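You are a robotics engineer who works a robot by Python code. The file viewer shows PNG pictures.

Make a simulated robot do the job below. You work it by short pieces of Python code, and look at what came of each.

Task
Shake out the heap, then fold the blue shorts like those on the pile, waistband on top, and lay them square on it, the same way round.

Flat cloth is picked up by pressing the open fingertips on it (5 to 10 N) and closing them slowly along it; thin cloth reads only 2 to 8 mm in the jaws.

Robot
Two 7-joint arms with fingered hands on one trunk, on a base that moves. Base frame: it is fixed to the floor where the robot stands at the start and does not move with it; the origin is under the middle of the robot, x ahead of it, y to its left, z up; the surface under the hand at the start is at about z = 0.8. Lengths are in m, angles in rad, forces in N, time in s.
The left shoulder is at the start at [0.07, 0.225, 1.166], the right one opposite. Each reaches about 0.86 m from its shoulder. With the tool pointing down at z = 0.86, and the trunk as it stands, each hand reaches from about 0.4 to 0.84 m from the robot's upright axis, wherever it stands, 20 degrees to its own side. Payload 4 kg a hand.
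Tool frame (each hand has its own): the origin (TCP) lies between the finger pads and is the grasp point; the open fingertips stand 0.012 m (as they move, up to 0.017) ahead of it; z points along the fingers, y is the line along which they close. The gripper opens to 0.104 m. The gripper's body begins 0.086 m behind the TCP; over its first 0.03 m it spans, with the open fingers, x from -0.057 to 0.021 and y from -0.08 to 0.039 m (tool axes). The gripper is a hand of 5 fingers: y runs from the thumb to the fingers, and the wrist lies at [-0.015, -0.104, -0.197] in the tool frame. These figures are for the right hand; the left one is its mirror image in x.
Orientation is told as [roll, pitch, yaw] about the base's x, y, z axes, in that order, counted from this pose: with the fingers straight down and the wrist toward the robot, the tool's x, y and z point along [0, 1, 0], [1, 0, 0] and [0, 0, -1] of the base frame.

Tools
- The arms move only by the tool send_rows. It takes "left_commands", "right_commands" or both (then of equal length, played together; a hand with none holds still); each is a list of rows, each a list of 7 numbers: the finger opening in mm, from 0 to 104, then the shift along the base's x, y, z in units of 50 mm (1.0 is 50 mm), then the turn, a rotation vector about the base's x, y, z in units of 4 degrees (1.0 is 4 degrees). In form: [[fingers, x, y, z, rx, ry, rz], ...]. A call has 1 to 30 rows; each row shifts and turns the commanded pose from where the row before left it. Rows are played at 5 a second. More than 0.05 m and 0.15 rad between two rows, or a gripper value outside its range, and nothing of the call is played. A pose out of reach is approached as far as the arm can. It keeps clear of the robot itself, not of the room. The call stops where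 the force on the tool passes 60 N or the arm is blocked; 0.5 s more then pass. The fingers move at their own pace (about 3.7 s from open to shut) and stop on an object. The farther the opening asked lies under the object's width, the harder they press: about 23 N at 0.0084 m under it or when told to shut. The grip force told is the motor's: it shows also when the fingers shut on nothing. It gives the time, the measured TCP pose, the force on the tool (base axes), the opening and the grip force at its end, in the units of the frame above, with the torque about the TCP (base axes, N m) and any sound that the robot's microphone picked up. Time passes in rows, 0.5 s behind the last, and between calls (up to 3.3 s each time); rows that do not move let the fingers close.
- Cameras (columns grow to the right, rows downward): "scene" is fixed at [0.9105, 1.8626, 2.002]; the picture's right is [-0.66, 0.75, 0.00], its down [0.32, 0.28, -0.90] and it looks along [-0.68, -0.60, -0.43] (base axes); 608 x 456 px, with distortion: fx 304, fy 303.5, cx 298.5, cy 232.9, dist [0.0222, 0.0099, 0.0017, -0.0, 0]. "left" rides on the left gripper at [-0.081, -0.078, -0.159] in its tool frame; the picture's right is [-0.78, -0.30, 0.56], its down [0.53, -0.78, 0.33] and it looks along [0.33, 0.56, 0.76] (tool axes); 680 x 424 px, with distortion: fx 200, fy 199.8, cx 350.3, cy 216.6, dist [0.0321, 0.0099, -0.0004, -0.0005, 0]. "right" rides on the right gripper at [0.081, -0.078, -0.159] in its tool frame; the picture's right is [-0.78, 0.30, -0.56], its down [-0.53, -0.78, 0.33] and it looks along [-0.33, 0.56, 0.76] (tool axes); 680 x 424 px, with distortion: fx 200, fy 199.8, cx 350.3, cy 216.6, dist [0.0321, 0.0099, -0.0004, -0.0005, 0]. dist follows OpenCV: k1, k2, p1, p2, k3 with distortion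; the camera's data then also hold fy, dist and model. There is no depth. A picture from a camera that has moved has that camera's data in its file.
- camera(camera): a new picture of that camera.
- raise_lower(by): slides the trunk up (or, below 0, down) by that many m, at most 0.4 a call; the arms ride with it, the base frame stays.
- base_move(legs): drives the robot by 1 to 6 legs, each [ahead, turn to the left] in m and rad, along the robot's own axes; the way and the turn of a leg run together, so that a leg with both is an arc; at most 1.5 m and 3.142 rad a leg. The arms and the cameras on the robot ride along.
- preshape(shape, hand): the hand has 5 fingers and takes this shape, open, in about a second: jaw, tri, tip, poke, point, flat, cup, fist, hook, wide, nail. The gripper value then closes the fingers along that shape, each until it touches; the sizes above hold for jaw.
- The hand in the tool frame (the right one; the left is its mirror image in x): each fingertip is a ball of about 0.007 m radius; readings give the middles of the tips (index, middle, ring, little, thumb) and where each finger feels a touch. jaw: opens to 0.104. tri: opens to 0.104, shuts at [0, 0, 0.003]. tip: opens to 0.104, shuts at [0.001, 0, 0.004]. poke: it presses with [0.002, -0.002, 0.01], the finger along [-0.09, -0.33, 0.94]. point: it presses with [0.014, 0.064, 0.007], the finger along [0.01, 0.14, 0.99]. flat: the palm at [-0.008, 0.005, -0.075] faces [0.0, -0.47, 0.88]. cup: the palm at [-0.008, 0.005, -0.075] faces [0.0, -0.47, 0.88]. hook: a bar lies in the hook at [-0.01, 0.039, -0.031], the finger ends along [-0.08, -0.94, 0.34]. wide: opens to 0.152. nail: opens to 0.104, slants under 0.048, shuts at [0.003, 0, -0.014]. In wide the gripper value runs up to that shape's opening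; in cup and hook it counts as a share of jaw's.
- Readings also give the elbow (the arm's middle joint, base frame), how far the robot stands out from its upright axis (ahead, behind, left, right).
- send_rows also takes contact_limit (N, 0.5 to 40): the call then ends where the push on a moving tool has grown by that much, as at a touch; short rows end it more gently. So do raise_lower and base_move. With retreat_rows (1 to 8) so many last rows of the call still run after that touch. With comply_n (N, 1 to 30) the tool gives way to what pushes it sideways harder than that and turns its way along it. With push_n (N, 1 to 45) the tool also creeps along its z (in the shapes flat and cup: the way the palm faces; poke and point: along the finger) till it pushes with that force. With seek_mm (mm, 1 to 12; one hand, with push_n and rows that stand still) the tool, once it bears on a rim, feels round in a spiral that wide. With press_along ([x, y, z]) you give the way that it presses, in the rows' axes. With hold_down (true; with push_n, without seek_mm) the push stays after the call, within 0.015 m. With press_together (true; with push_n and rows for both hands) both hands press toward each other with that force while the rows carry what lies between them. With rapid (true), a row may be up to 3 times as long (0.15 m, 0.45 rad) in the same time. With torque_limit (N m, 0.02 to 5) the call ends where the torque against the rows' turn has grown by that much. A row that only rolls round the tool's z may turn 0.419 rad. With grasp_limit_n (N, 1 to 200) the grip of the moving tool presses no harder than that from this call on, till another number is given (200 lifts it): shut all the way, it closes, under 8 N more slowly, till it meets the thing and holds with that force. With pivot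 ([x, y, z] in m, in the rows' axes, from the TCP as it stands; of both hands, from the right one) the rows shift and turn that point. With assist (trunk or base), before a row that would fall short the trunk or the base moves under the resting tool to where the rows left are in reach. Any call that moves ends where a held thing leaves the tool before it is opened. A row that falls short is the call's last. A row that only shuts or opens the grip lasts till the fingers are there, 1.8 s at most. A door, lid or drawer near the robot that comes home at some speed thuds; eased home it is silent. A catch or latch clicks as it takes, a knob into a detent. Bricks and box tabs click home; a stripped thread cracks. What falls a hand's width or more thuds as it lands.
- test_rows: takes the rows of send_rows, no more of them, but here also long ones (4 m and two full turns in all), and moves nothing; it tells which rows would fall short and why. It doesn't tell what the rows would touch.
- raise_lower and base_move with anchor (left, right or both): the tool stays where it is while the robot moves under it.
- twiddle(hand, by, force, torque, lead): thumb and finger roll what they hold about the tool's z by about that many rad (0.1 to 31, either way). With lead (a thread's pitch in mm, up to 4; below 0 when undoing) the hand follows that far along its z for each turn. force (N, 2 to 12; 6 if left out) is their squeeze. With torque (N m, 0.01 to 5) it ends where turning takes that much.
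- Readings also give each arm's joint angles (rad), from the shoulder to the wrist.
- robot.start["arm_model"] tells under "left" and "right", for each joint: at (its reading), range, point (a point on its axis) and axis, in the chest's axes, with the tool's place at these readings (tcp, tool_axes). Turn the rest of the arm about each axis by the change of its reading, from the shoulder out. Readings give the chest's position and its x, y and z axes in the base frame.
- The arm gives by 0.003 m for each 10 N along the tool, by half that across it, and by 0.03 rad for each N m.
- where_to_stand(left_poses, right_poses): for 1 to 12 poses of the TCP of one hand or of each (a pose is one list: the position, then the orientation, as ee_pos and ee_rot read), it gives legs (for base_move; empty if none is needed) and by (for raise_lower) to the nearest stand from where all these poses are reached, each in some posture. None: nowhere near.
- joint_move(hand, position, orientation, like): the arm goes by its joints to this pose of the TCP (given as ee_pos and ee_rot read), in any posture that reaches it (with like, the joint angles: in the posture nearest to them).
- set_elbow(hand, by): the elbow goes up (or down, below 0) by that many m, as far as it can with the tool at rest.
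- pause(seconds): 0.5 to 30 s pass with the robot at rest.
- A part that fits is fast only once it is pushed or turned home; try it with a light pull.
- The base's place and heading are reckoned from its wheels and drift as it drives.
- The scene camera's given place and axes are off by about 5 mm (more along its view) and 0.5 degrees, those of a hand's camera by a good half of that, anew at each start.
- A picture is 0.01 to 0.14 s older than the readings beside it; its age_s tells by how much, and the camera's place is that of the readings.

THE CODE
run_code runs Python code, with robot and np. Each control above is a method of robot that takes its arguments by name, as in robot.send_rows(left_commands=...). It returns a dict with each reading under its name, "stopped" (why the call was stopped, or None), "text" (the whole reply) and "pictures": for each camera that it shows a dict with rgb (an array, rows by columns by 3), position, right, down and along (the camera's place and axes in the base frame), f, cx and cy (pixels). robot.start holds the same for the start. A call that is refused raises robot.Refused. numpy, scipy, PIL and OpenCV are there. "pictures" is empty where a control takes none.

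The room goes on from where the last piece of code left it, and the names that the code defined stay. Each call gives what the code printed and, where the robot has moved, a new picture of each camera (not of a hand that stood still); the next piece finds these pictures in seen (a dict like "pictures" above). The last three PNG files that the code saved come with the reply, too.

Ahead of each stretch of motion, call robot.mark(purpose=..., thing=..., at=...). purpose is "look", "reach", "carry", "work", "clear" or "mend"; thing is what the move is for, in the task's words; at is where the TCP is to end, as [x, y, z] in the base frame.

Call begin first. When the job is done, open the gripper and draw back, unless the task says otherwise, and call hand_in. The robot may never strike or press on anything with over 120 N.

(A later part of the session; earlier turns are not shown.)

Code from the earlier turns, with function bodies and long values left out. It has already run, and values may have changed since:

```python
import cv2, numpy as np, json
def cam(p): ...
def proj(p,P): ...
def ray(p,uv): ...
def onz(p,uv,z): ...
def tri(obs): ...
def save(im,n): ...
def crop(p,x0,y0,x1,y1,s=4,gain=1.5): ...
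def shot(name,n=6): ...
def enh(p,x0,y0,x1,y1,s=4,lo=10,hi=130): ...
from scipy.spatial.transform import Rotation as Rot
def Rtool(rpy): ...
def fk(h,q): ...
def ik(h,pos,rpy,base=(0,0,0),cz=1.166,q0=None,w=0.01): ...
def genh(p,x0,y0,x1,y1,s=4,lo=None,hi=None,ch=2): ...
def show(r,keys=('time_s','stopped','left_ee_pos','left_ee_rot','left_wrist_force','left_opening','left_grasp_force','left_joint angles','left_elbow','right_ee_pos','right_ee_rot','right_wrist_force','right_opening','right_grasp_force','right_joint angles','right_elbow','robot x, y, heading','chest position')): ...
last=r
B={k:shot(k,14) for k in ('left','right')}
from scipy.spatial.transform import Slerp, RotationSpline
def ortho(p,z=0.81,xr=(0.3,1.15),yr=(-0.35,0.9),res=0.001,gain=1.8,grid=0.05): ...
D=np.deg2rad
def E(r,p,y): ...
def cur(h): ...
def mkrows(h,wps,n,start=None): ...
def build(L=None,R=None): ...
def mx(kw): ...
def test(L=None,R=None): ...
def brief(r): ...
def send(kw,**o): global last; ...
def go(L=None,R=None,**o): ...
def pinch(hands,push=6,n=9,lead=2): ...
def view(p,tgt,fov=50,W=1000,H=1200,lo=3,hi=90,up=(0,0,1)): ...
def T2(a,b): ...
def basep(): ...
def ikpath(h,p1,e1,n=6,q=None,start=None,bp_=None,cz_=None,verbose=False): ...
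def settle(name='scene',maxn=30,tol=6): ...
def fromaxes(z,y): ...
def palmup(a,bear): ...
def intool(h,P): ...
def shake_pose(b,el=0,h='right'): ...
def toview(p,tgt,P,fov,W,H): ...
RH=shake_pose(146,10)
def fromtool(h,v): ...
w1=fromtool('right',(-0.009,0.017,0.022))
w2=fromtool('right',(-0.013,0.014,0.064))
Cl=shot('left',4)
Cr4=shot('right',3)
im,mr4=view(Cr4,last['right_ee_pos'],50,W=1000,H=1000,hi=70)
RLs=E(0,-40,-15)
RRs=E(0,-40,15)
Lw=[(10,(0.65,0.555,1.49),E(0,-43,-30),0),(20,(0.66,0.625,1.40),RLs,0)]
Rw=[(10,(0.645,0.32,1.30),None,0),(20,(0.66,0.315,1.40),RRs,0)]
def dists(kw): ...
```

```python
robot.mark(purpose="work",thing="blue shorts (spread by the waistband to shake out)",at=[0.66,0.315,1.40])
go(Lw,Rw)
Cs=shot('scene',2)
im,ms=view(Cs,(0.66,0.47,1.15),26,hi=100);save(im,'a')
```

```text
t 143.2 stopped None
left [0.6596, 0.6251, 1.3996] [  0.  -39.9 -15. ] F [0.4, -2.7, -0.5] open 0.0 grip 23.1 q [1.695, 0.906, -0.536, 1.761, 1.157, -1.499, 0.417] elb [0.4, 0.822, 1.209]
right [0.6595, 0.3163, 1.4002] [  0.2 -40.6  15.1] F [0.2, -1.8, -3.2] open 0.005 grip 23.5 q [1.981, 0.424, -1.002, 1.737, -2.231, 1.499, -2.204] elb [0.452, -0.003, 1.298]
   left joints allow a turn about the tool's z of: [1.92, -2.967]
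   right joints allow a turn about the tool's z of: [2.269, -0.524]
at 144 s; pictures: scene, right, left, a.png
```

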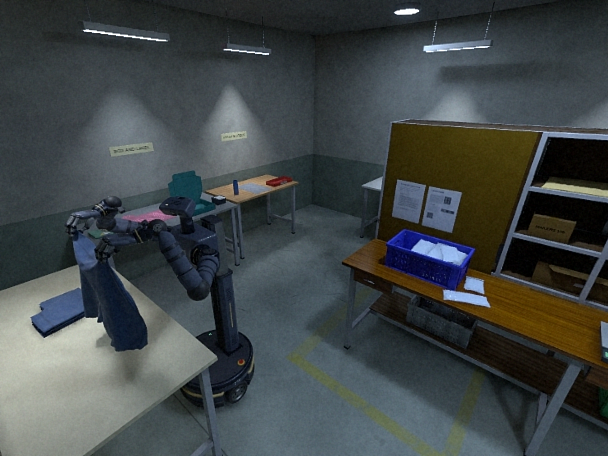

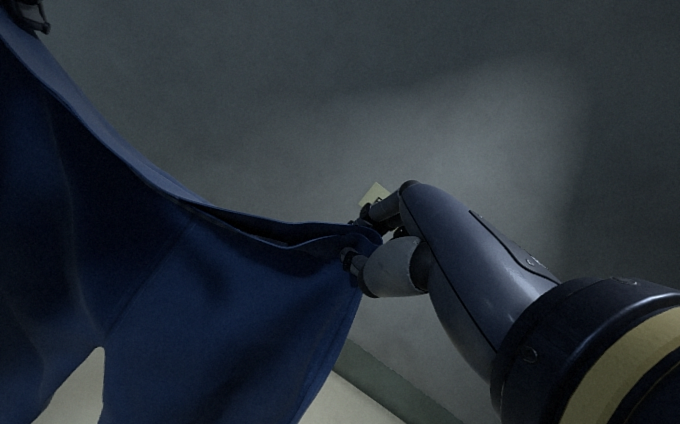

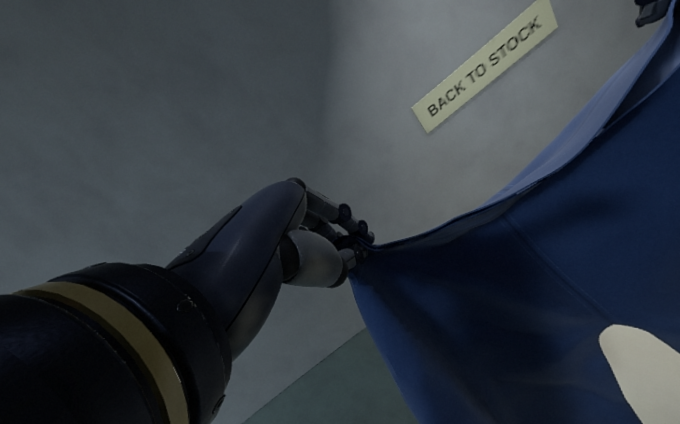

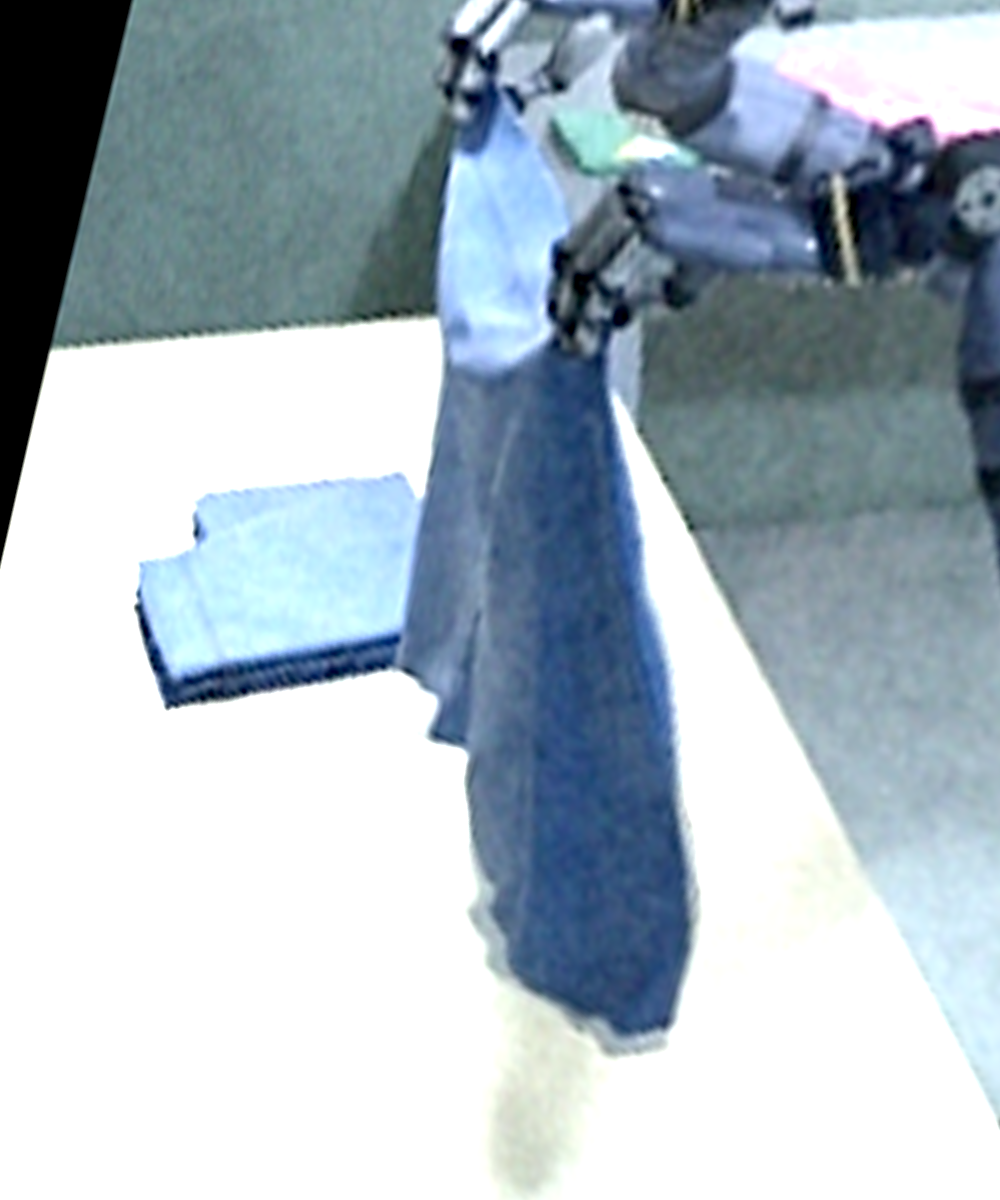

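```python
Cl=shot('left',5);Cr=shot('right',5)
def planex(p,x0,yr=(0.1,0.85),zr=(0.85,1.45),res=0.0007,hi=70):
    zs=np.arange(zr[1],zr[0],-res);ys=np.arange(yr[1],yr[0],-res);Z,Y=np.meshgrid(zs,ys,indexing='ij')
    uv=proj(p,np.c_[np.full(Z.size,x0),Y.ravel(),Z.ravel()]).reshape(Z.shape+(2,)).astype(np.float32)
    im=cv2.remap(p['rgb'].astype(np.float32),uv[...,0],uv[...,1],cv2.INTER_CUBIC);im=(np.clip(im/hi,0,1)**0.7*255).astype(np.uint8)
    for z in np.arange(zr[0],zr[1],0.05):
        r=int((zr[1]-z)/res);cv2.line(im,(0,r),(im.shape[1],r),(200,200,0),1);cv2.putText(im,'%.2f'%z,(2,r-2),0,0.4,(255,0,0),1)
    for y in np.arange(yr[0],yr[1],0.05):
        c=int((yr[1]-y)/res);cv2.line(im,(c,0),(c,im.shape[0]),(200,200,0),1);cv2.putText(im,'%.2f'%y,(c+2,12),0,0.4,(255,0,0),1)
    return im
save(planex(Cl,0.655),'a');save(planex(Cr,0.655),'b')
```

```text
at 151 s; pictures: a.png, b.png
```

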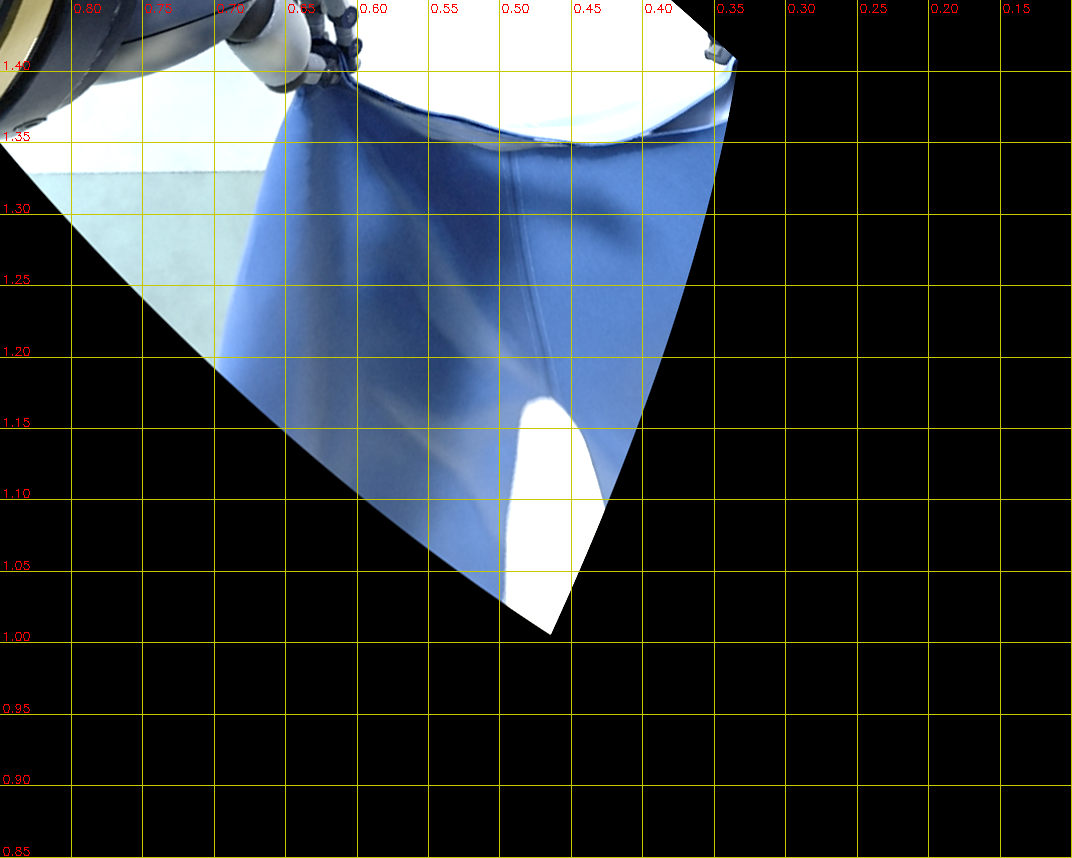

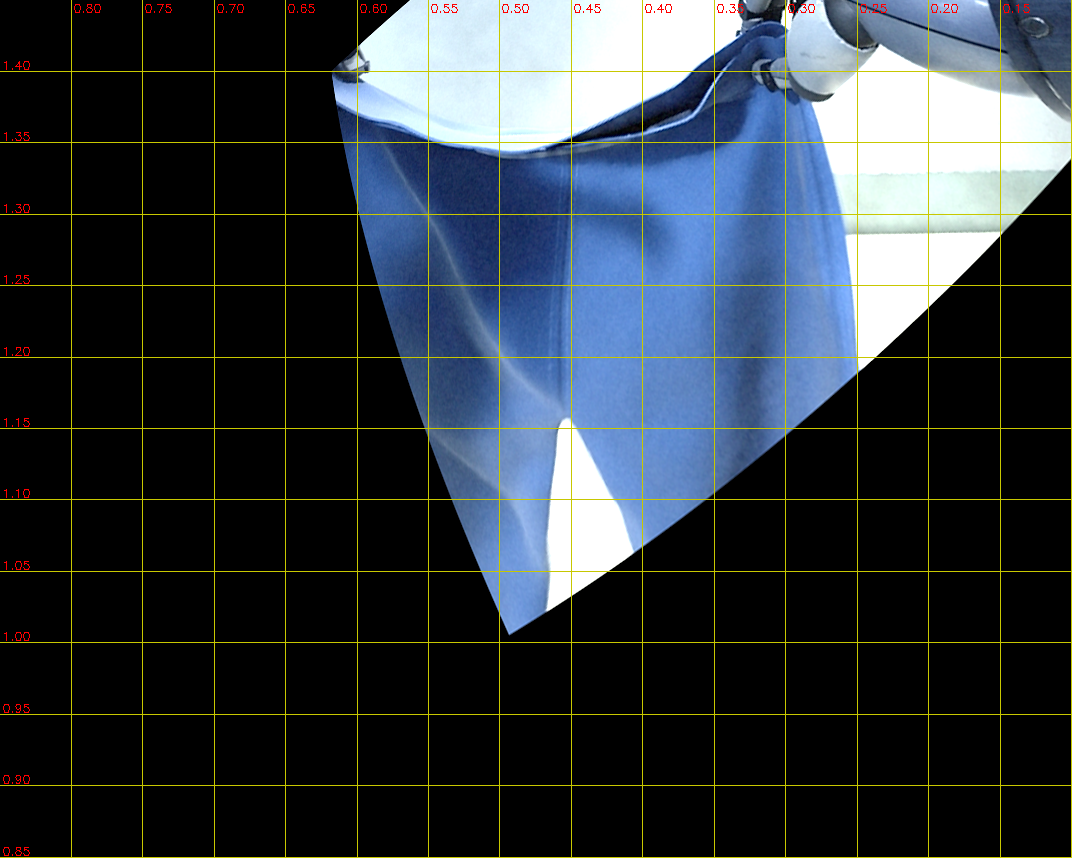

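```python
ZT=0.804
print('near edge',onz(B['left'],[(440,399),(560,369),(680,341)],ZT),'far left',onz(B['left'],[(329,151)],ZT),onz(B['right'],[(111,12)],ZT))
def seq(h,poses,bps,cz=1.166,q=None,n=3):
    q=np.array(last[h+'_joint angles'] if q is None else q);prev=None
    for (p,e),b in zip(poses,bps):
        b=(b[0],b[1],D(b[2]));worst=0
        if prev is None: prev=(np.array(p),e,b)
        sl=Slerp([0,1],Rot.concatenate([prev[1],e]))
        for a in np.linspace(1/n,1,n):
            q,er=ik(h,prev[0]*(1-a)+a*np.array(p),sl(a).as_euler('xyz'),np.array(prev[2])*(1-a)+a*np.array(b),cz,q);worst=max(worst,er)
        pts=Rot.from_euler('z',b[2]).apply(fk(h,q)[2])+[b[0],b[1],cz]
        print(h,np.round(p,2),np.round(q,2),'err %.3f'%worst,'elb',np.round(pts[3],2),'wr',np.round(pts[5],2),'wr_rob',np.round(fk(h,q)[2][5],2))
        prev=(np.array(p),e,b)
    return q
bx=-0.03;by=0.352
ql=seq('left',[((0.52,0.635,1.40),E(0,-40,-15)),((0.80,0.635,1.30),E(0,-55,-15)),((0.6,0.635,0.95),E(0,-35,-20)),((0.36,0.635,0.83),E(0,-20,-35)),((0.36,0.635,0.83),E(0,-20,-35)),((0.36,0.47,0.98),E(0,0,-70)),((0.36,0.47,0.98),E(0,0,-70)),((0.36,0.305,0.84),E(0,0,-100))],[(bx,by,0)]*4+[(bx,by,55)]*2+[(bx,by,5)]*2)
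qr=seq('right',[((0.52,0.305,1.40),E(0,-40,15)),((0.80,0.305,1.30),E(0,-55,15)),((0.6,0.305,0.95),E(0,-35,20)),((0.36,0.305,0.83),E(0,-20,35))],[(bx,by,0)]*4)
```

```text
near edge [[0.3704 0.8308 0.804 ]
 [0.3707 0.6533 0.804 ]
 [0.3753 0.5376 0.804 ]] far left [[1.1014 0.8352 0.804 ]] [[1.095  0.8463 0.804 ]]
left [0.52 0.64 1.4 ] [ 1.69  0.89 -0.54  1.73  1.16 -1.48  0.39] err 0.000 elb [0.25 0.83 1.21] wr [0.32 0.7  1.48] wr_rob [0.35 0.35 0.32]
left [0.8  0.64 1.3 ] [ 1.48  0.52 -0.62  0.95  1.07 -0.6  -0.16] err 0.000 elb [0.33 0.73 1.16] wr [0.59 0.71 1.33] wr_rob [0.62 0.35 0.16]
left [0.6  0.64 0.95] [ 0.47  1.   -0.5   1.84  0.79 -0.51  0.31] err 0.000 elb [0.14 0.85 1.01] wr [0.42 0.72 1.05] wr_rob [ 0.45  0.37 -0.11]
left [0.36 0.64 0.83] [-0.92  1.36  0.27  2.24  0.78 -0.17  0.26] err 0.000 elb [0.   0.9  1.11] wr [0.23 0.74 0.98] wr_rob [ 0.26  0.39 -0.19]
left [0.36 0.64 0.83] [ 0.64  0.1  -0.88  1.52  1.19 -1.06 -0.73] err 0.000 elb [-0.07  0.72  0.91] wr [0.23 0.74 0.98] wr_rob [ 0.47  0.01 -0.19]
left [0.36 0.47 0.98] [ 1.1  -0.34 -1.07  1.41  1.36 -1.56 -0.61] err 0.000 elb [0.09 0.69 1.04] wr [0.34 0.57 1.18] wr_rob [ 0.39 -0.17  0.01]
left [0.36 0.47 0.98] [ 0.78  0.6  -0.58  2.23  1.33 -1.64 -0.1 ] err 0.000 elb [0.21 0.78 0.98] wr [0.34 0.57 1.18] wr_rob [0.39 0.19 0.01]
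left [0.36 0.3  0.84] [ 0.73  0.21 -0.99  1.79  1.16 -1.45 -0.62] err 0.000 elb [0.24 0.65 0.93] wr [0.39 0.41 1.04] wr_rob [ 0.43  0.02 -0.13]
right [0.52 0.3  1.4 ] [ 1.98  0.47 -0.99  1.75 -2.21  1.51 -2.23] err 0.000 elb [ 0.31 -0.01  1.29] wr [0.32 0.24 1.48] wr_rob [ 0.35 -0.11  0.32]
right [0.8 0.3 1.3] [ 1.66  0.25 -1.14  0.98 -2.67  0.58 -2.34] err 0.000 elb [0.36 0.06 1.2 ] wr [0.59 0.23 1.33] wr_rob [ 0.62 -0.12  0.16]
right [0.6  0.3  0.95] [ 0.54  0.31 -0.5   1.86 -2.81  0.94 -2.86] err 0.030 elb [0.22 0.03 0.9 ] wr [0.43 0.19 1.06] wr_rob [ 0.46 -0.16 -0.11]
right [0.36 0.3  0.83] [-0.04  0.51 -0.54  2.36 -2.81  1.02 -2.95] err 0.023 elb [ 0.04 -0.03  0.87] wr [0.25 0.18 0.98] wr_rob [ 0.28 -0.17 -0.18]
at 151 s; pictures: none, as the robot has not moved
```

```python
import matplotlib; matplotlib.use('Agg')
import matplotlib.pyplot as plt
def chain(way,L=0.46,N=14,mu=0.5,damp=0.3,tail=1.0):
    way=np.array(way);T=np.arange(len(way))*0.2;dt=0.002;l=L/N
    p=np.c_[np.full(N+1,way[0,0]),way[0,1]-l*np.arange(N+1)];v=np.zeros_like(p);h=way[0].copy();h1=h.copy();out=[]
    for k in range(int((T[-1]+tail)/dt)):
        t=k*dt;a=np.array([np.interp(t-0.1,T,way[:,i]) for i in range(2)]);h1+=(a-h1)*dt/0.075;h+=(h1-h)*dt/0.075
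        v[:,1]-=9.81*dt;v*=1-damp*dt
        b=np.zeros_like(p);c=p[:-2]-2*p[1:-1]+p[2:];b[:-2]-=c;b[1:-1]+=2*c;b[2:]-=c;v+=b*300*dt
        q=p+v*dt;q[0]=h;pen=np.zeros(N+1)
        for it in range(8):
            for s in (0,1):
                i=np.arange(s,N,2);d=q[i+1]-q[i];n=np.linalg.norm(d,axis=1)[:,None];e=d*(1-l/n)
                w=np.where(i==0,0,.5)[:,None];q[i]+=e*w;q[i+1]-=e*(1-w)
            m=np.maximum(0,0.81-q[:,1])*(q[:,0]>0.37);pen+=m;q[:,1]+=m
        dx=q[:,0]-p[:,0];q[:,0]-=np.sign(dx)*np.minimum(abs(dx),mu*pen);q[0]=h
        v=(q-p)/dt;p=q
        if k%100==0: out.append(p.copy())
    return out
shake=[(0.66,1.40),(0.65,1.41),(0.63,1.42),(0.62,1.42),(0.66,1.51),(0.66,1.51),(0.62,1.40),(0.62,1.40),(0.66,1.51),(0.66,1.51),(0.62,1.40),(0.62,1.40)]
lay=[(0.62,1.40),(0.66,1.40),(0.75,1.39),(0.86,1.37),(0.92,1.33),(0.91,1.26),(0.86,1.19),(0.80,1.12),(0.74,1.06),(0.68,1.0),(0.63,0.95),(0.585,0.91),(0.55,0.88),(0.52,0.86),(0.50,0.85)]
fig,ax=plt.subplots(1,2,figsize=(14,7))
for a,w in zip(ax,(shake,lay)):
    o=chain(w)
    for i,p in enumerate(o): a.plot(p[:,0],p[:,1],color=plt.cm.jet(i/len(o)));a.text(*p[-1],str(i))
    a.set_aspect('equal');a.axhline(0.804)
plt.tight_layout();plt.savefig('a.png')
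```

```text
Traceback (most recent call last):
  File "code56", line 2, in <module>
    import matplotlib; matplotlib.use('Agg')
    ^^^^^^^^^^^^^^^^^
ModuleNotFoundError: No module named 'matplotlib'
at 151 s; pictures: none, as the robot has not moved
```

```python
def chain(way,L=0.46,N=14,mu=0.5,damp=0.3,tail=1.0):
    way=np.array(way);T=np.arange(len(way))*0.2;dt=0.002;l=L/N
    p=np.c_[np.full(N+1,way[0,0]),way[0,1]-l*np.arange(N+1)];v=np.zeros_like(p);h=way[0].copy();h1=h.copy();out=[]
    for k in range(int((T[-1]+tail)/dt)):
        t=k*dt;a=np.array([np.interp(t-0.1,T,way[:,i]) for i in range(2)]);h1+=(a-h1)*dt/0.075;h+=(h1-h)*dt/0.075
        v[:,1]-=9.81*dt;v*=1-damp*dt
        b=np.zeros_like(p);c=p[:-2]-2*p[1:-1]+p[2:];b[:-2]-=c;b[1:-1]+=2*c;b[2:]-=c;v+=b*300*dt
        q=p+v*dt;q[0]=h;pen=np.zeros(N+1)
        for it in range(8):
            for s in (0,1):
                i=np.arange(s,N,2);d=q[i+1]-q[i];n=np.linalg.norm(d,axis=1)[:,None];e=d*(1-l/n)
                w=np.where(i==0,0,.5)[:,None];q[i]+=e*w;q[i+1]-=e*(1-w)
            m=np.maximum(0,0.81-q[:,1])*(q[:,0]>0.37);pen+=m;q[:,1]+=m
        dx=q[:,0]-p[:,0];q[:,0]-=np.sign(dx)*np.minimum(abs(dx),mu*pen);q[0]=h
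        v=(q-p)/dt;p=q
        if k%100==0: out.append(p.copy())
    return out
def drawchain(o):
    im=np.full((800,1000,3),255,np.uint8);f=lambda p:np.c_[(p[:,0]-0.25)*1000,(1.57-p[:,1])*1000].astype(np.int32)
    cv2.line(im,(120,766),(860,766),(0,0,0),2)
    for i,p in enumerate(o):
        c=cv2.applyColorMap(np.uint8([[255*i//len(o)]]),cv2.COLORMAP_JET)[0,0].tolist();cv2.polylines(im,[f(p)],False,c,2);cv2.putText(im,str(i),tuple(f(p)[-1].tolist()),0,0.5,c,1)
    return im
shake=[(0.66,1.40),(0.65,1.41),(0.63,1.42),(0.62,1.42),(0.66,1.51),(0.66,1.51),(0.62,1.40),(0.62,1.40),(0.66,1.51),(0.66,1.51),(0.62,1.40),(0.62,1.40)]
lay=[(0.62,1.40),(0.66,1.40),(0.75,1.39),(0.86,1.37),(0.92,1.33),(0.91,1.26),(0.86,1.19),(0.80,1.12),(0.74,1.06),(0.68,1.0),(0.63,0.95),(0.585,0.91),(0.55,0.88),(0.52,0.86),(0.50,0.85)]
save(drawchain(chain(shake)),'a');save(drawchain(chain(lay)),'b')
```

```text
at 151 s; pictures: a.png, b.png
```

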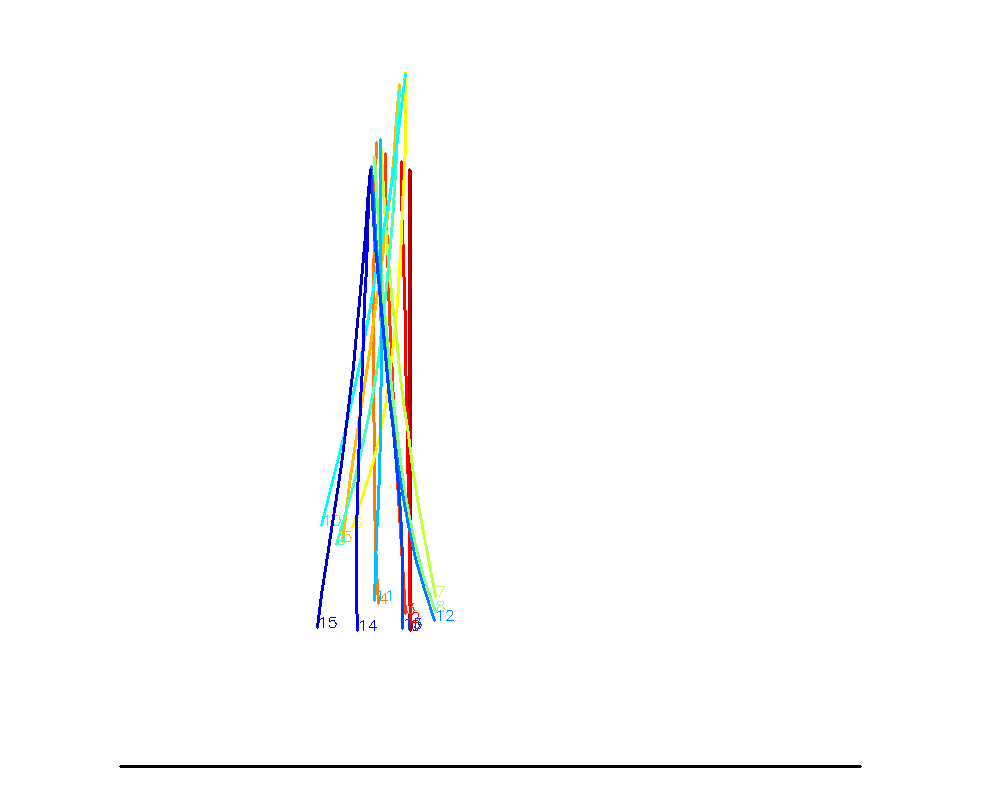

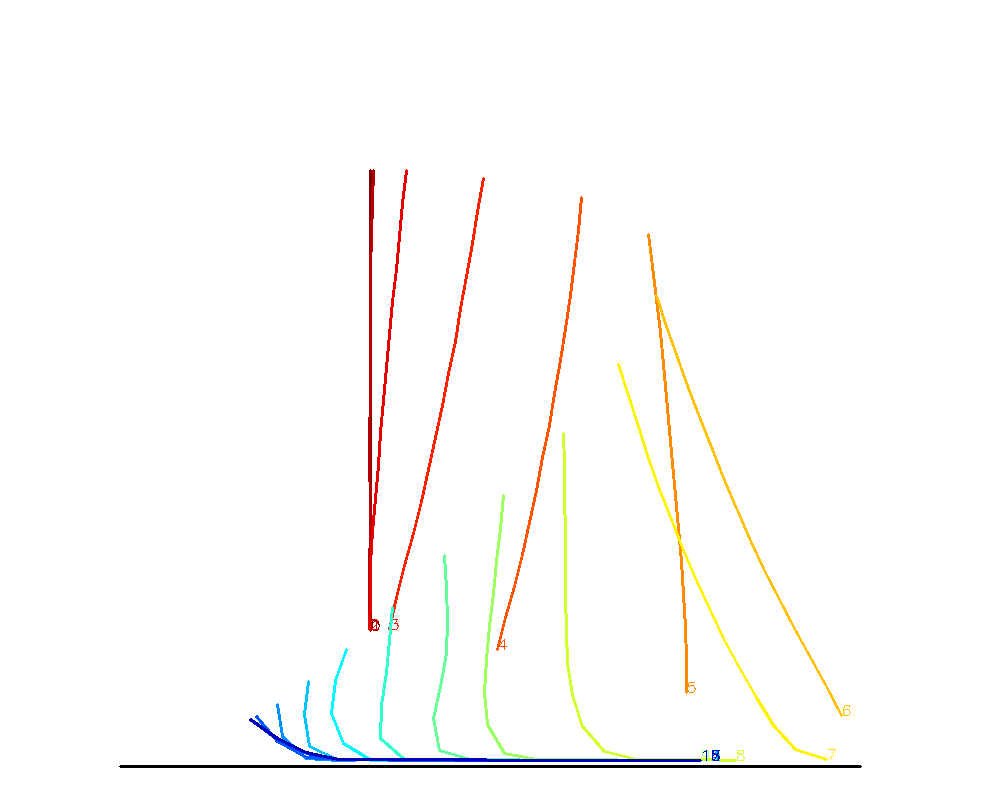

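```python
def rows_from(h,pts,rots,g=0):
    p,r=cur(h);out=[]
    for P,Rr in zip(pts,rots):
        P=np.array(P,float);out.append([float(g)]+[float(v) for v in (P-p)/0.05]+[float(v) for v in (Rr*r.inv()).as_rotvec()/D(4)]);p=P;r=Rr
    return out
shake=[(0.655,1.405),(0.645,1.41),(0.635,1.41),(0.63,1.41),(0.68,1.50),(0.68,1.50),(0.63,1.40),(0.63,1.40),(0.68,1.50),(0.68,1.50),(0.63,1.40),(0.63,1.40),(0.62,1.40)]
hw=[0.157,0.160,0.162,0.163]+[0.163]*9
kw=dict(left_commands=rows_from('left',[(x,0.47+w,z) for (x,z),w in zip(shake,hw)],[RLs]*13),right_commands=rows_from('right',[(x,0.47-w,z) for (x,z),w in zip(shake,hw)],[RRs]*13))
print(robot.test_rows(**kw)['text'])
robot.mark(purpose="work",thing="shake out the blue shorts",at=[0.62,0.307,1.40])
send(kw,rapid=True)
print(last['left_fingertips'],last['right_fingertips'])
```

```text
every row is in reach
left fingertips at the last pose, as now bent (base frame): [[0.625, 0.616, 1.402], [0.627, 0.642, 1.4], [0.627, 0.66, 1.401], [0.625, 0.675, 1.411], [0.618, 0.628, 1.399]]
right fingertips at the last pose, as now bent (base frame): [[0.632, 0.317, 1.405], [0.633, 0.298, 1.404], [0.631, 0.281, 1.403], [0.629, 0.265, 1.414], [0.62, 0.307, 1.402]]
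t 156.3 stopped None
left [0.6185, 0.6332, 1.4013] [  0.3 -40.1 -14.9] F [2.2, -4.3, -1.9] open 0.0 grip 22.8 q [1.709, 0.977, -0.499, 1.854, 1.225, -1.553, 0.463] elb [0.38, 0.837, 1.21]
right [0.62, 0.3071, 1.4001] [ -0.2 -39.7  15. ] F [1.2, 0.3, -3.7] open 0.005 grip 23.7 q [2.011, 0.457, -0.965, 1.836, -2.173, 1.595, -2.161] elb [0.444, -0.013, 1.305]
   left joints allow a turn about the tool's z of: [2.094, -2.967]
   right joints allow a turn about the tool's z of: [2.618, -0.698]
[[-0.0159, 0.0082, 0.0051], [0.0112, 0.0031, 0.0032], [0.0273, -0.0006, 0.0005], [0.042, 0.0018, -0.0117], [-0.0049, -0.0009, 0.0016]] [[0.0067, 0.0136, 0.0048], [-0.0111, 0.01, 0.004], [-0.0273, 0.0046, -0.0007], [-0.042, 0.0071, -0.012], [0.0007, 0.0013, -0.001]]
at 156 s; pictures: scene, right, left
```

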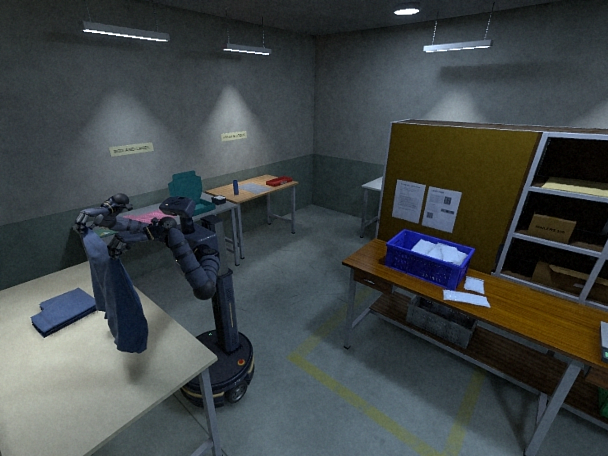

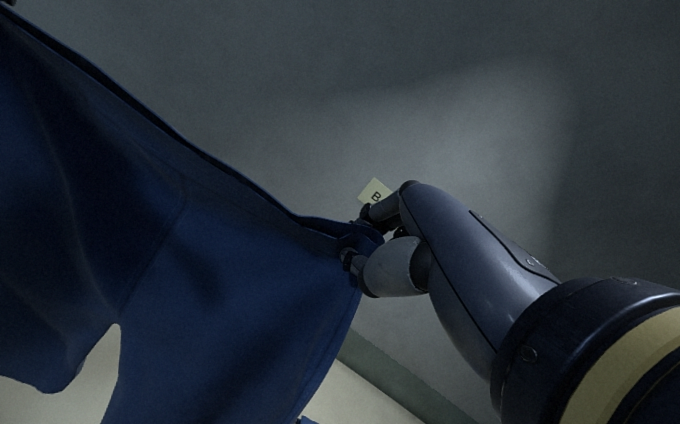

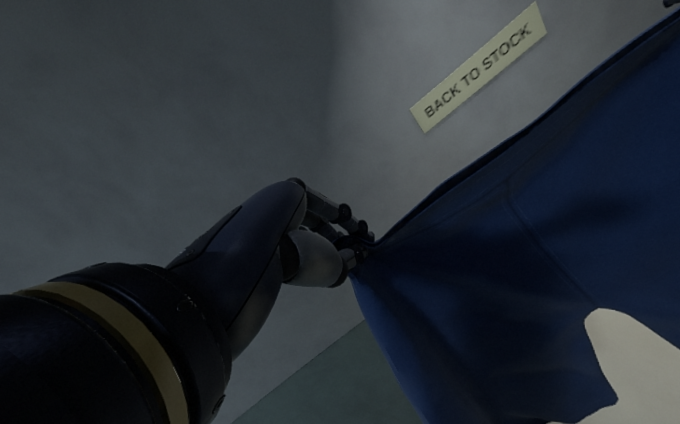

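```python
lay=[(0.62,1.40),(0.655,1.40),(0.735,1.395),(0.835,1.375),(0.895,1.335),(0.89,1.27),(0.845,1.195),(0.785,1.125),(0.725,1.06),(0.67,1.0),(0.625,0.95),(0.585,0.91),(0.555,0.88),(0.53,0.86),(0.515,0.85)]
save(drawchain(chain(lay)),'a')
pit=np.interp(range(15),[0,5,8,14],[-40,-42,-25,-5])
kw=dict(left_commands=rows_from('left',[(x,0.47+0.162,z) for x,z in lay[1:]],[E(0,p,-15) for p in pit[1:]]),right_commands=rows_from('right',[(x,0.47-0.162,z) for x,z in lay[1:]],[E(0,p,15) for p in pit[1:]]))
print(mx(kw));print(robot.test_rows(**kw)['text'])
print(settle('left',12))
```

```text
{'left_commands': (np.float64(0.102), np.float64(0.099)), 'right_commands': (np.float64(0.102), np.float64(0.099))}
every row is in reach
left fingertips at the last pose, as now bent (base frame): [[0.52, 0.614, 0.845], [0.522, 0.641, 0.847], [0.524, 0.659, 0.849], [0.528, 0.672, 0.861], [0.514, 0.627, 0.848]]
right fingertips at the last pose, as now bent (base frame): [[0.527, 0.318, 0.846], [0.528, 0.299, 0.847], [0.527, 0.282, 0.851], [0.532, 0.268, 0.863], [0.516, 0.308, 0.851]]
11
at 164 s; pictures: scene, a.png
```

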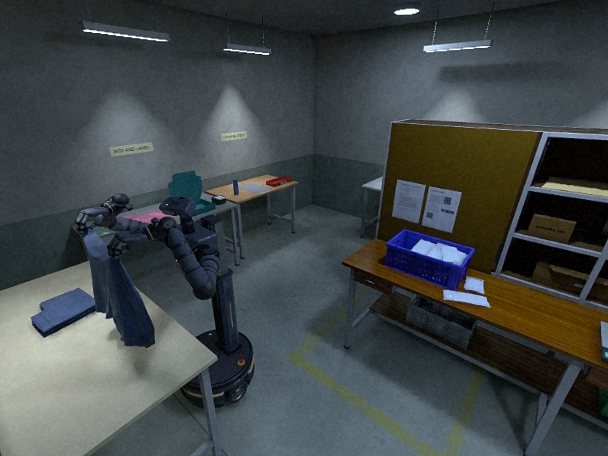

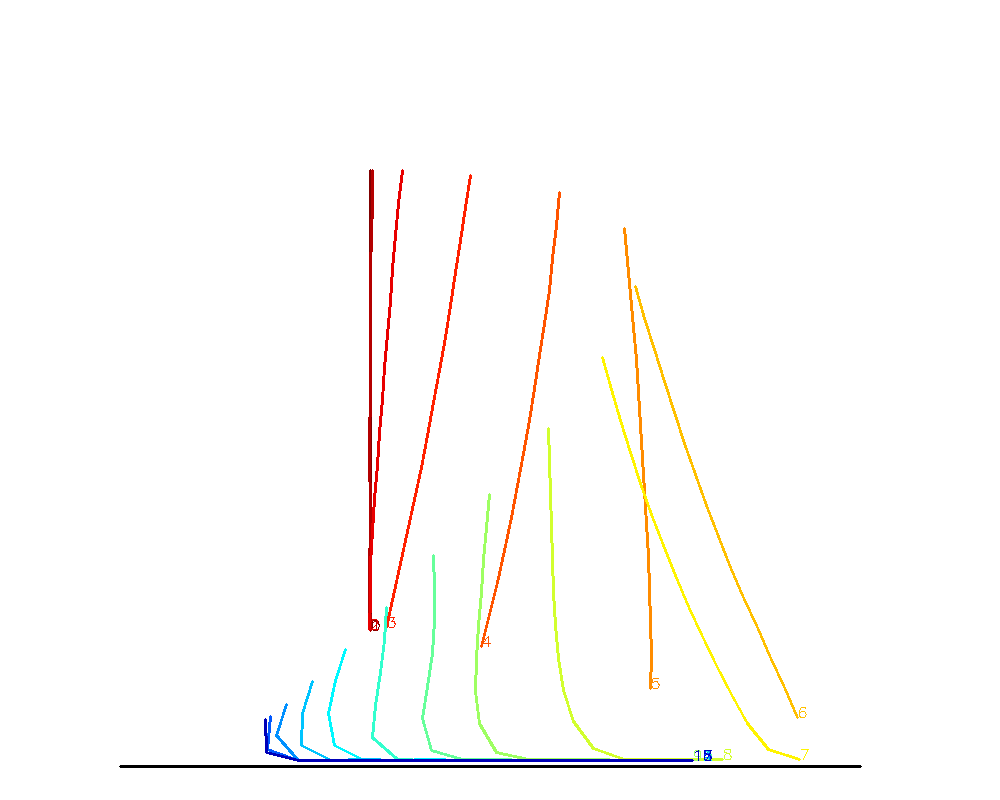

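```python
robot.mark(purpose="work",thing="lay the shaken-out blue shorts flat",at=[0.515,0.308,0.85])
send(kw,rapid=True)
Cs=shot('scene',6)
save(ortho(Cs,0.815),'a')
```

```text
t 168.2 stopped None
left [0.5156, 0.6315, 0.8498] [ -0.4  -5.1 -15. ] F [2.2, -3.6, 0.7] open 0.0 grip 22.8 q [0.246, 1.532, -0.775, 2.391, 0.487, -0.744, 1.049] elb [0.214, 0.902, 1.143]
right [0.5151, 0.3077, 0.8499] [ 0.2 -5.  14.9] F [0.8, 1.2, -0.7] open 0.0046 grip 22.0 q [1.054, 0.588, -1.578, 2.318, -2.812, 1.529, -1.723] elb [0.421, -0.049, 1.024]
   left joints allow a turn about the tool's z of: [0.349, -1.222]
   right joints allow a turn about the tool's z of: [0.524, -1.047]
at 169 s; pictures: scene, right, left, a.png
```

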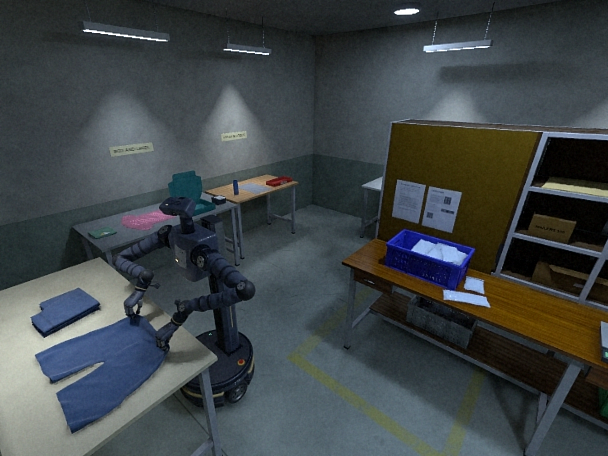

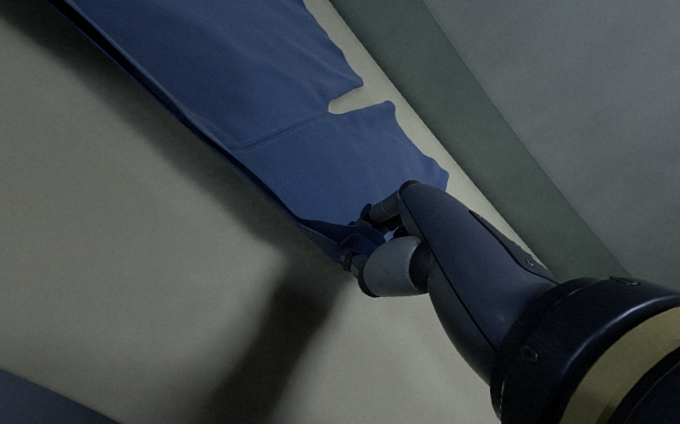

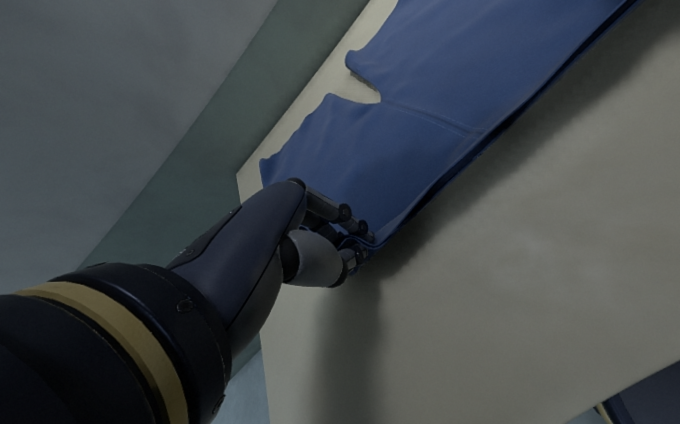

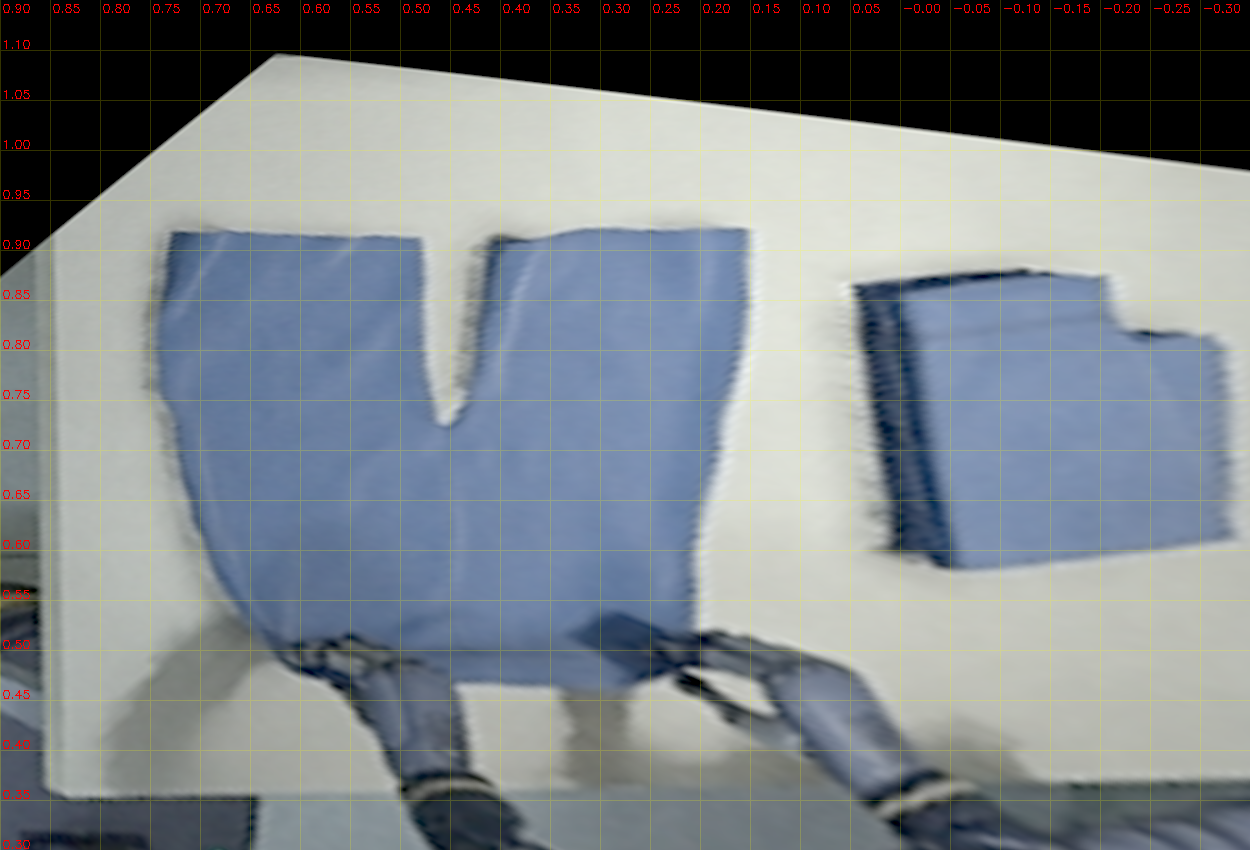

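```python
bx=0.015;by=0.352
print('left')
ql=seq('left',[((0.42,0.632,0.85),E(0,-5,-15)),((0.36,0.632,0.83),E(0,-5,-30)),((0.36,0.632,0.83),E(0,-5,-30)),((0.36,0.47,0.97),E(0,0,-60)),((0.36,0.47,0.97),E(0,0,-60)),((0.36,0.308,0.84),E(0,0,-105))],[(bx,by,0)]*2+[(bx,by,50)]*2+[(bx,by,10)]*2)
for nm,q0 in (('this',[1.054,0.588,-1.0,1.5,-2.2,1.4,-1.9]),('other',[1.054,0.588,-1.0,1.5,0.8,-1.3,1.0])):
    print(nm)
    qr=seq('right',[((0.74,0.70,0.92),E(0,0,70)),((0.75,0.72,0.815),E(0,0,70)),((0.75,0.47,1.04),E(0,0,80)),((0.75,0.47,1.04),E(0,0,80)),((0.75,0.21,0.84),E(0,0,100)),((0.45,0.2,0.95),E(0,-30,30)),((0.35,0.31,0.81),E(0,-55,30))],[(bx,by,50)]*3+[(bx,by,10)]*2+[(-0.1,by,0)]*2,q=q0)
```

```text
left
left [0.42 0.63 0.85] [ 0.28  1.47 -0.77  2.38  0.52 -0.79  0.98] err 0.000 elb [0.11 0.9  1.12] wr [0.31 0.68 1.04] wr_rob [ 0.29  0.33 -0.13]
left [0.36 0.63 0.83] [ 0.18  1.67 -0.9   2.42  0.35 -0.44  0.96] err 0.000 elb [0.09 0.91 1.18] wr [0.26 0.71 1.02] wr_rob [ 0.25  0.35 -0.15]
left [0.36 0.63 0.83] [ 0.93  0.37 -1.27  1.79  1.09 -0.99 -0.14] err 0.000 elb [-0.03  0.81  0.98] wr [0.26 0.71 1.02] wr_rob [ 0.43  0.04 -0.15]
left [0.36 0.47 0.97] [ 1.21 -0.03 -1.25  1.78  1.4  -1.32 -0.21] err 0.000 elb [0.11 0.77 1.06] wr [0.32 0.57 1.17] wr_rob [ 0.36 -0.1   0.  ]
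left [0.36 0.47 0.97] [ 1.06  0.78 -1.01  2.38  1.29 -1.32  0.24] err 0.000 elb [0.22 0.84 1.05] wr [0.32 0.57 1.17] wr_rob [0.34 0.16 0.  ]
left [0.36 0.31 0.84] [ 0.96  0.25 -1.33  1.84  1.35 -1.22 -0.57] err 0.000 elb [0.3  0.69 0.98] wr [0.4  0.41 1.04] wr_rob [ 0.39 -0.01 -0.13]
this
right [0.74 0.7  0.92] [ 1.66  0.77 -1.93  1.17 -1.57  0.66 -2.95] err 0.040 elb [0.56 0.31 1.18] wr [0.67 0.59 1.11] wr_rob [ 0.61 -0.35 -0.05]
right [0.75 0.72 0.82] [ 1.49  0.64 -1.99  0.98 -1.57  0.46 -2.95] err 0.049 elb [0.55 0.35 1.13] wr [0.67 0.61 1.01] wr_rob [ 0.62 -0.34 -0.16]
right [0.75 0.47 1.04] [ 2.5   1.29 -2.52  1.79 -1.63  0.83 -2.95] err 0.112 elb [0.52 0.12 1.24] wr [0.64 0.4  1.22] wr_rob [ 0.44 -0.44  0.05]
right [0.75 0.47 1.04] [ 1.88  0.32 -1.96  1.36 -1.57  0.59 -2.95] err 0.147 elb [0.44 0.11 1.26] wr [0.59 0.37 1.2 ] wr_rob [ 0.57 -0.08  0.03]
right [0.75 0.21 0.84] [ 1.33  0.32 -2.52  0.08 -2.81 -1.45 -2.  ] err 0.177 elb [0.44 0.11 1.08] wr [0.74 0.06 1.  ] wr_rob [ 0.66 -0.41 -0.17]
right [0.45 0.2  0.95] [ 1.39  0.26 -2.52  0.08 -2.57 -1.2  -1.37] err 0.255 elb [0.28 0.05 1.09] wr [ 0.58 -0.02  1.03] wr_rob [ 0.68 -0.37 -0.14]
right [0.35 0.31 0.81] [-0.13  0.57 -0.55  1.94 -2.81 -0.07 -2.95] err 0.272 elb [-0.05 -0.04  0.88] wr [0.2  0.14 0.85] wr_rob [ 0.3  -0.21 -0.32]
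other
right [0.74 0.7  0.92] [ 1.19  0.62 -0.84  0.91  1.16 -1.11 -0.24] err 0.000 elb [0.54 0.35 1.07] wr [0.72 0.6  1.12] wr_rob [ 0.64 -0.38 -0.05]
right [0.75 0.72 0.82] [ 1.15  0.43 -0.83  0.51  1.2  -0.89 -0.5 ] err 0.000 elb [0.51 0.4  1.05] wr [0.73 0.62 1.01] wr_rob [ 0.66 -0.38 -0.15]
right [0.75 0.47 1.04] [ 1.08  1.19 -0.62  1.33  1.58 -1.42 -0.5 ] err 0.000 elb [0.54 0.16 1.12] wr [0.75 0.36 1.24] wr_rob [ 0.48 -0.55  0.07]
right [0.75 0.47 1.04] [ 1.65 -0.11 -1.07  0.13  1.64 -1.31 -1.02] err 0.020 elb [0.43 0.25 1.2 ] wr [0.72 0.36 1.23] wr_rob [ 0.7  -0.12  0.07]
right [0.75 0.21 0.84] [ 1.34  0.27 -1.06  0.13  1.73 -1.49 -1.81] err 0.026 elb [0.45 0.13 1.1 ] wr [0.75 0.11 1.04] wr_rob [ 0.68 -0.36 -0.12]
right [0.45 0.2  0.95] [ 1.32  0.26 -0.79  0.08  1.99 -1.22 -1.31] err 0.255 elb [0.29 0.06 1.1 ] wr [ 0.58 -0.02  1.03] wr_rob [ 0.68 -0.37 -0.14]
right [0.35 0.31 0.81] [ 0.43 -0.1  -0.21  0.08  2.81 -1.52 -2.94] err 0.272 elb [0.12 0.16 0.88] wr [0.26 0.19 0.6 ] wr_rob [ 0.36 -0.16 -0.57]
at 169 s; pictures: none, as the robot has not moved
```

```python
robot.mark(purpose="work",thing="draw the blue shorts flat, waistband to the table's edge",at=[0.362,0.31,0.85])
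last=robot.base_move(legs=[[-0.15,0]]);brief(last);print(last['robot x, y, heading'],last['chest position'])
Cs=shot('scene',4);save(ortho(Cs,0.815,xr=(0.25,1.0)),'a')
```

```text
t 170.7 stopped None
left [0.3614, 0.6345, 0.8506] [ -0.1  -5.1 -15. ] F [2.3, -3.8, -1.9] open 0.0 grip 23.1 q [0.246, 1.529, -0.775, 2.393, 0.487, -0.752, 1.045] elb [0.061, 0.904, 1.142]
right [0.3616, 0.3106, 0.8512] [ 0.2 -5.1 15. ] F [0.5, 1.0, -0.8] open 0.004 grip 23.2 q [1.054, 0.588, -1.576, 2.318, -2.81, 1.531, -1.723] elb [0.269, -0.046, 1.025]
[-0.0388, 0.3517, -0.02] [-0.0424, 0.3524, 1.1657]
at 171 s; pictures: scene, right, left, a.png
```

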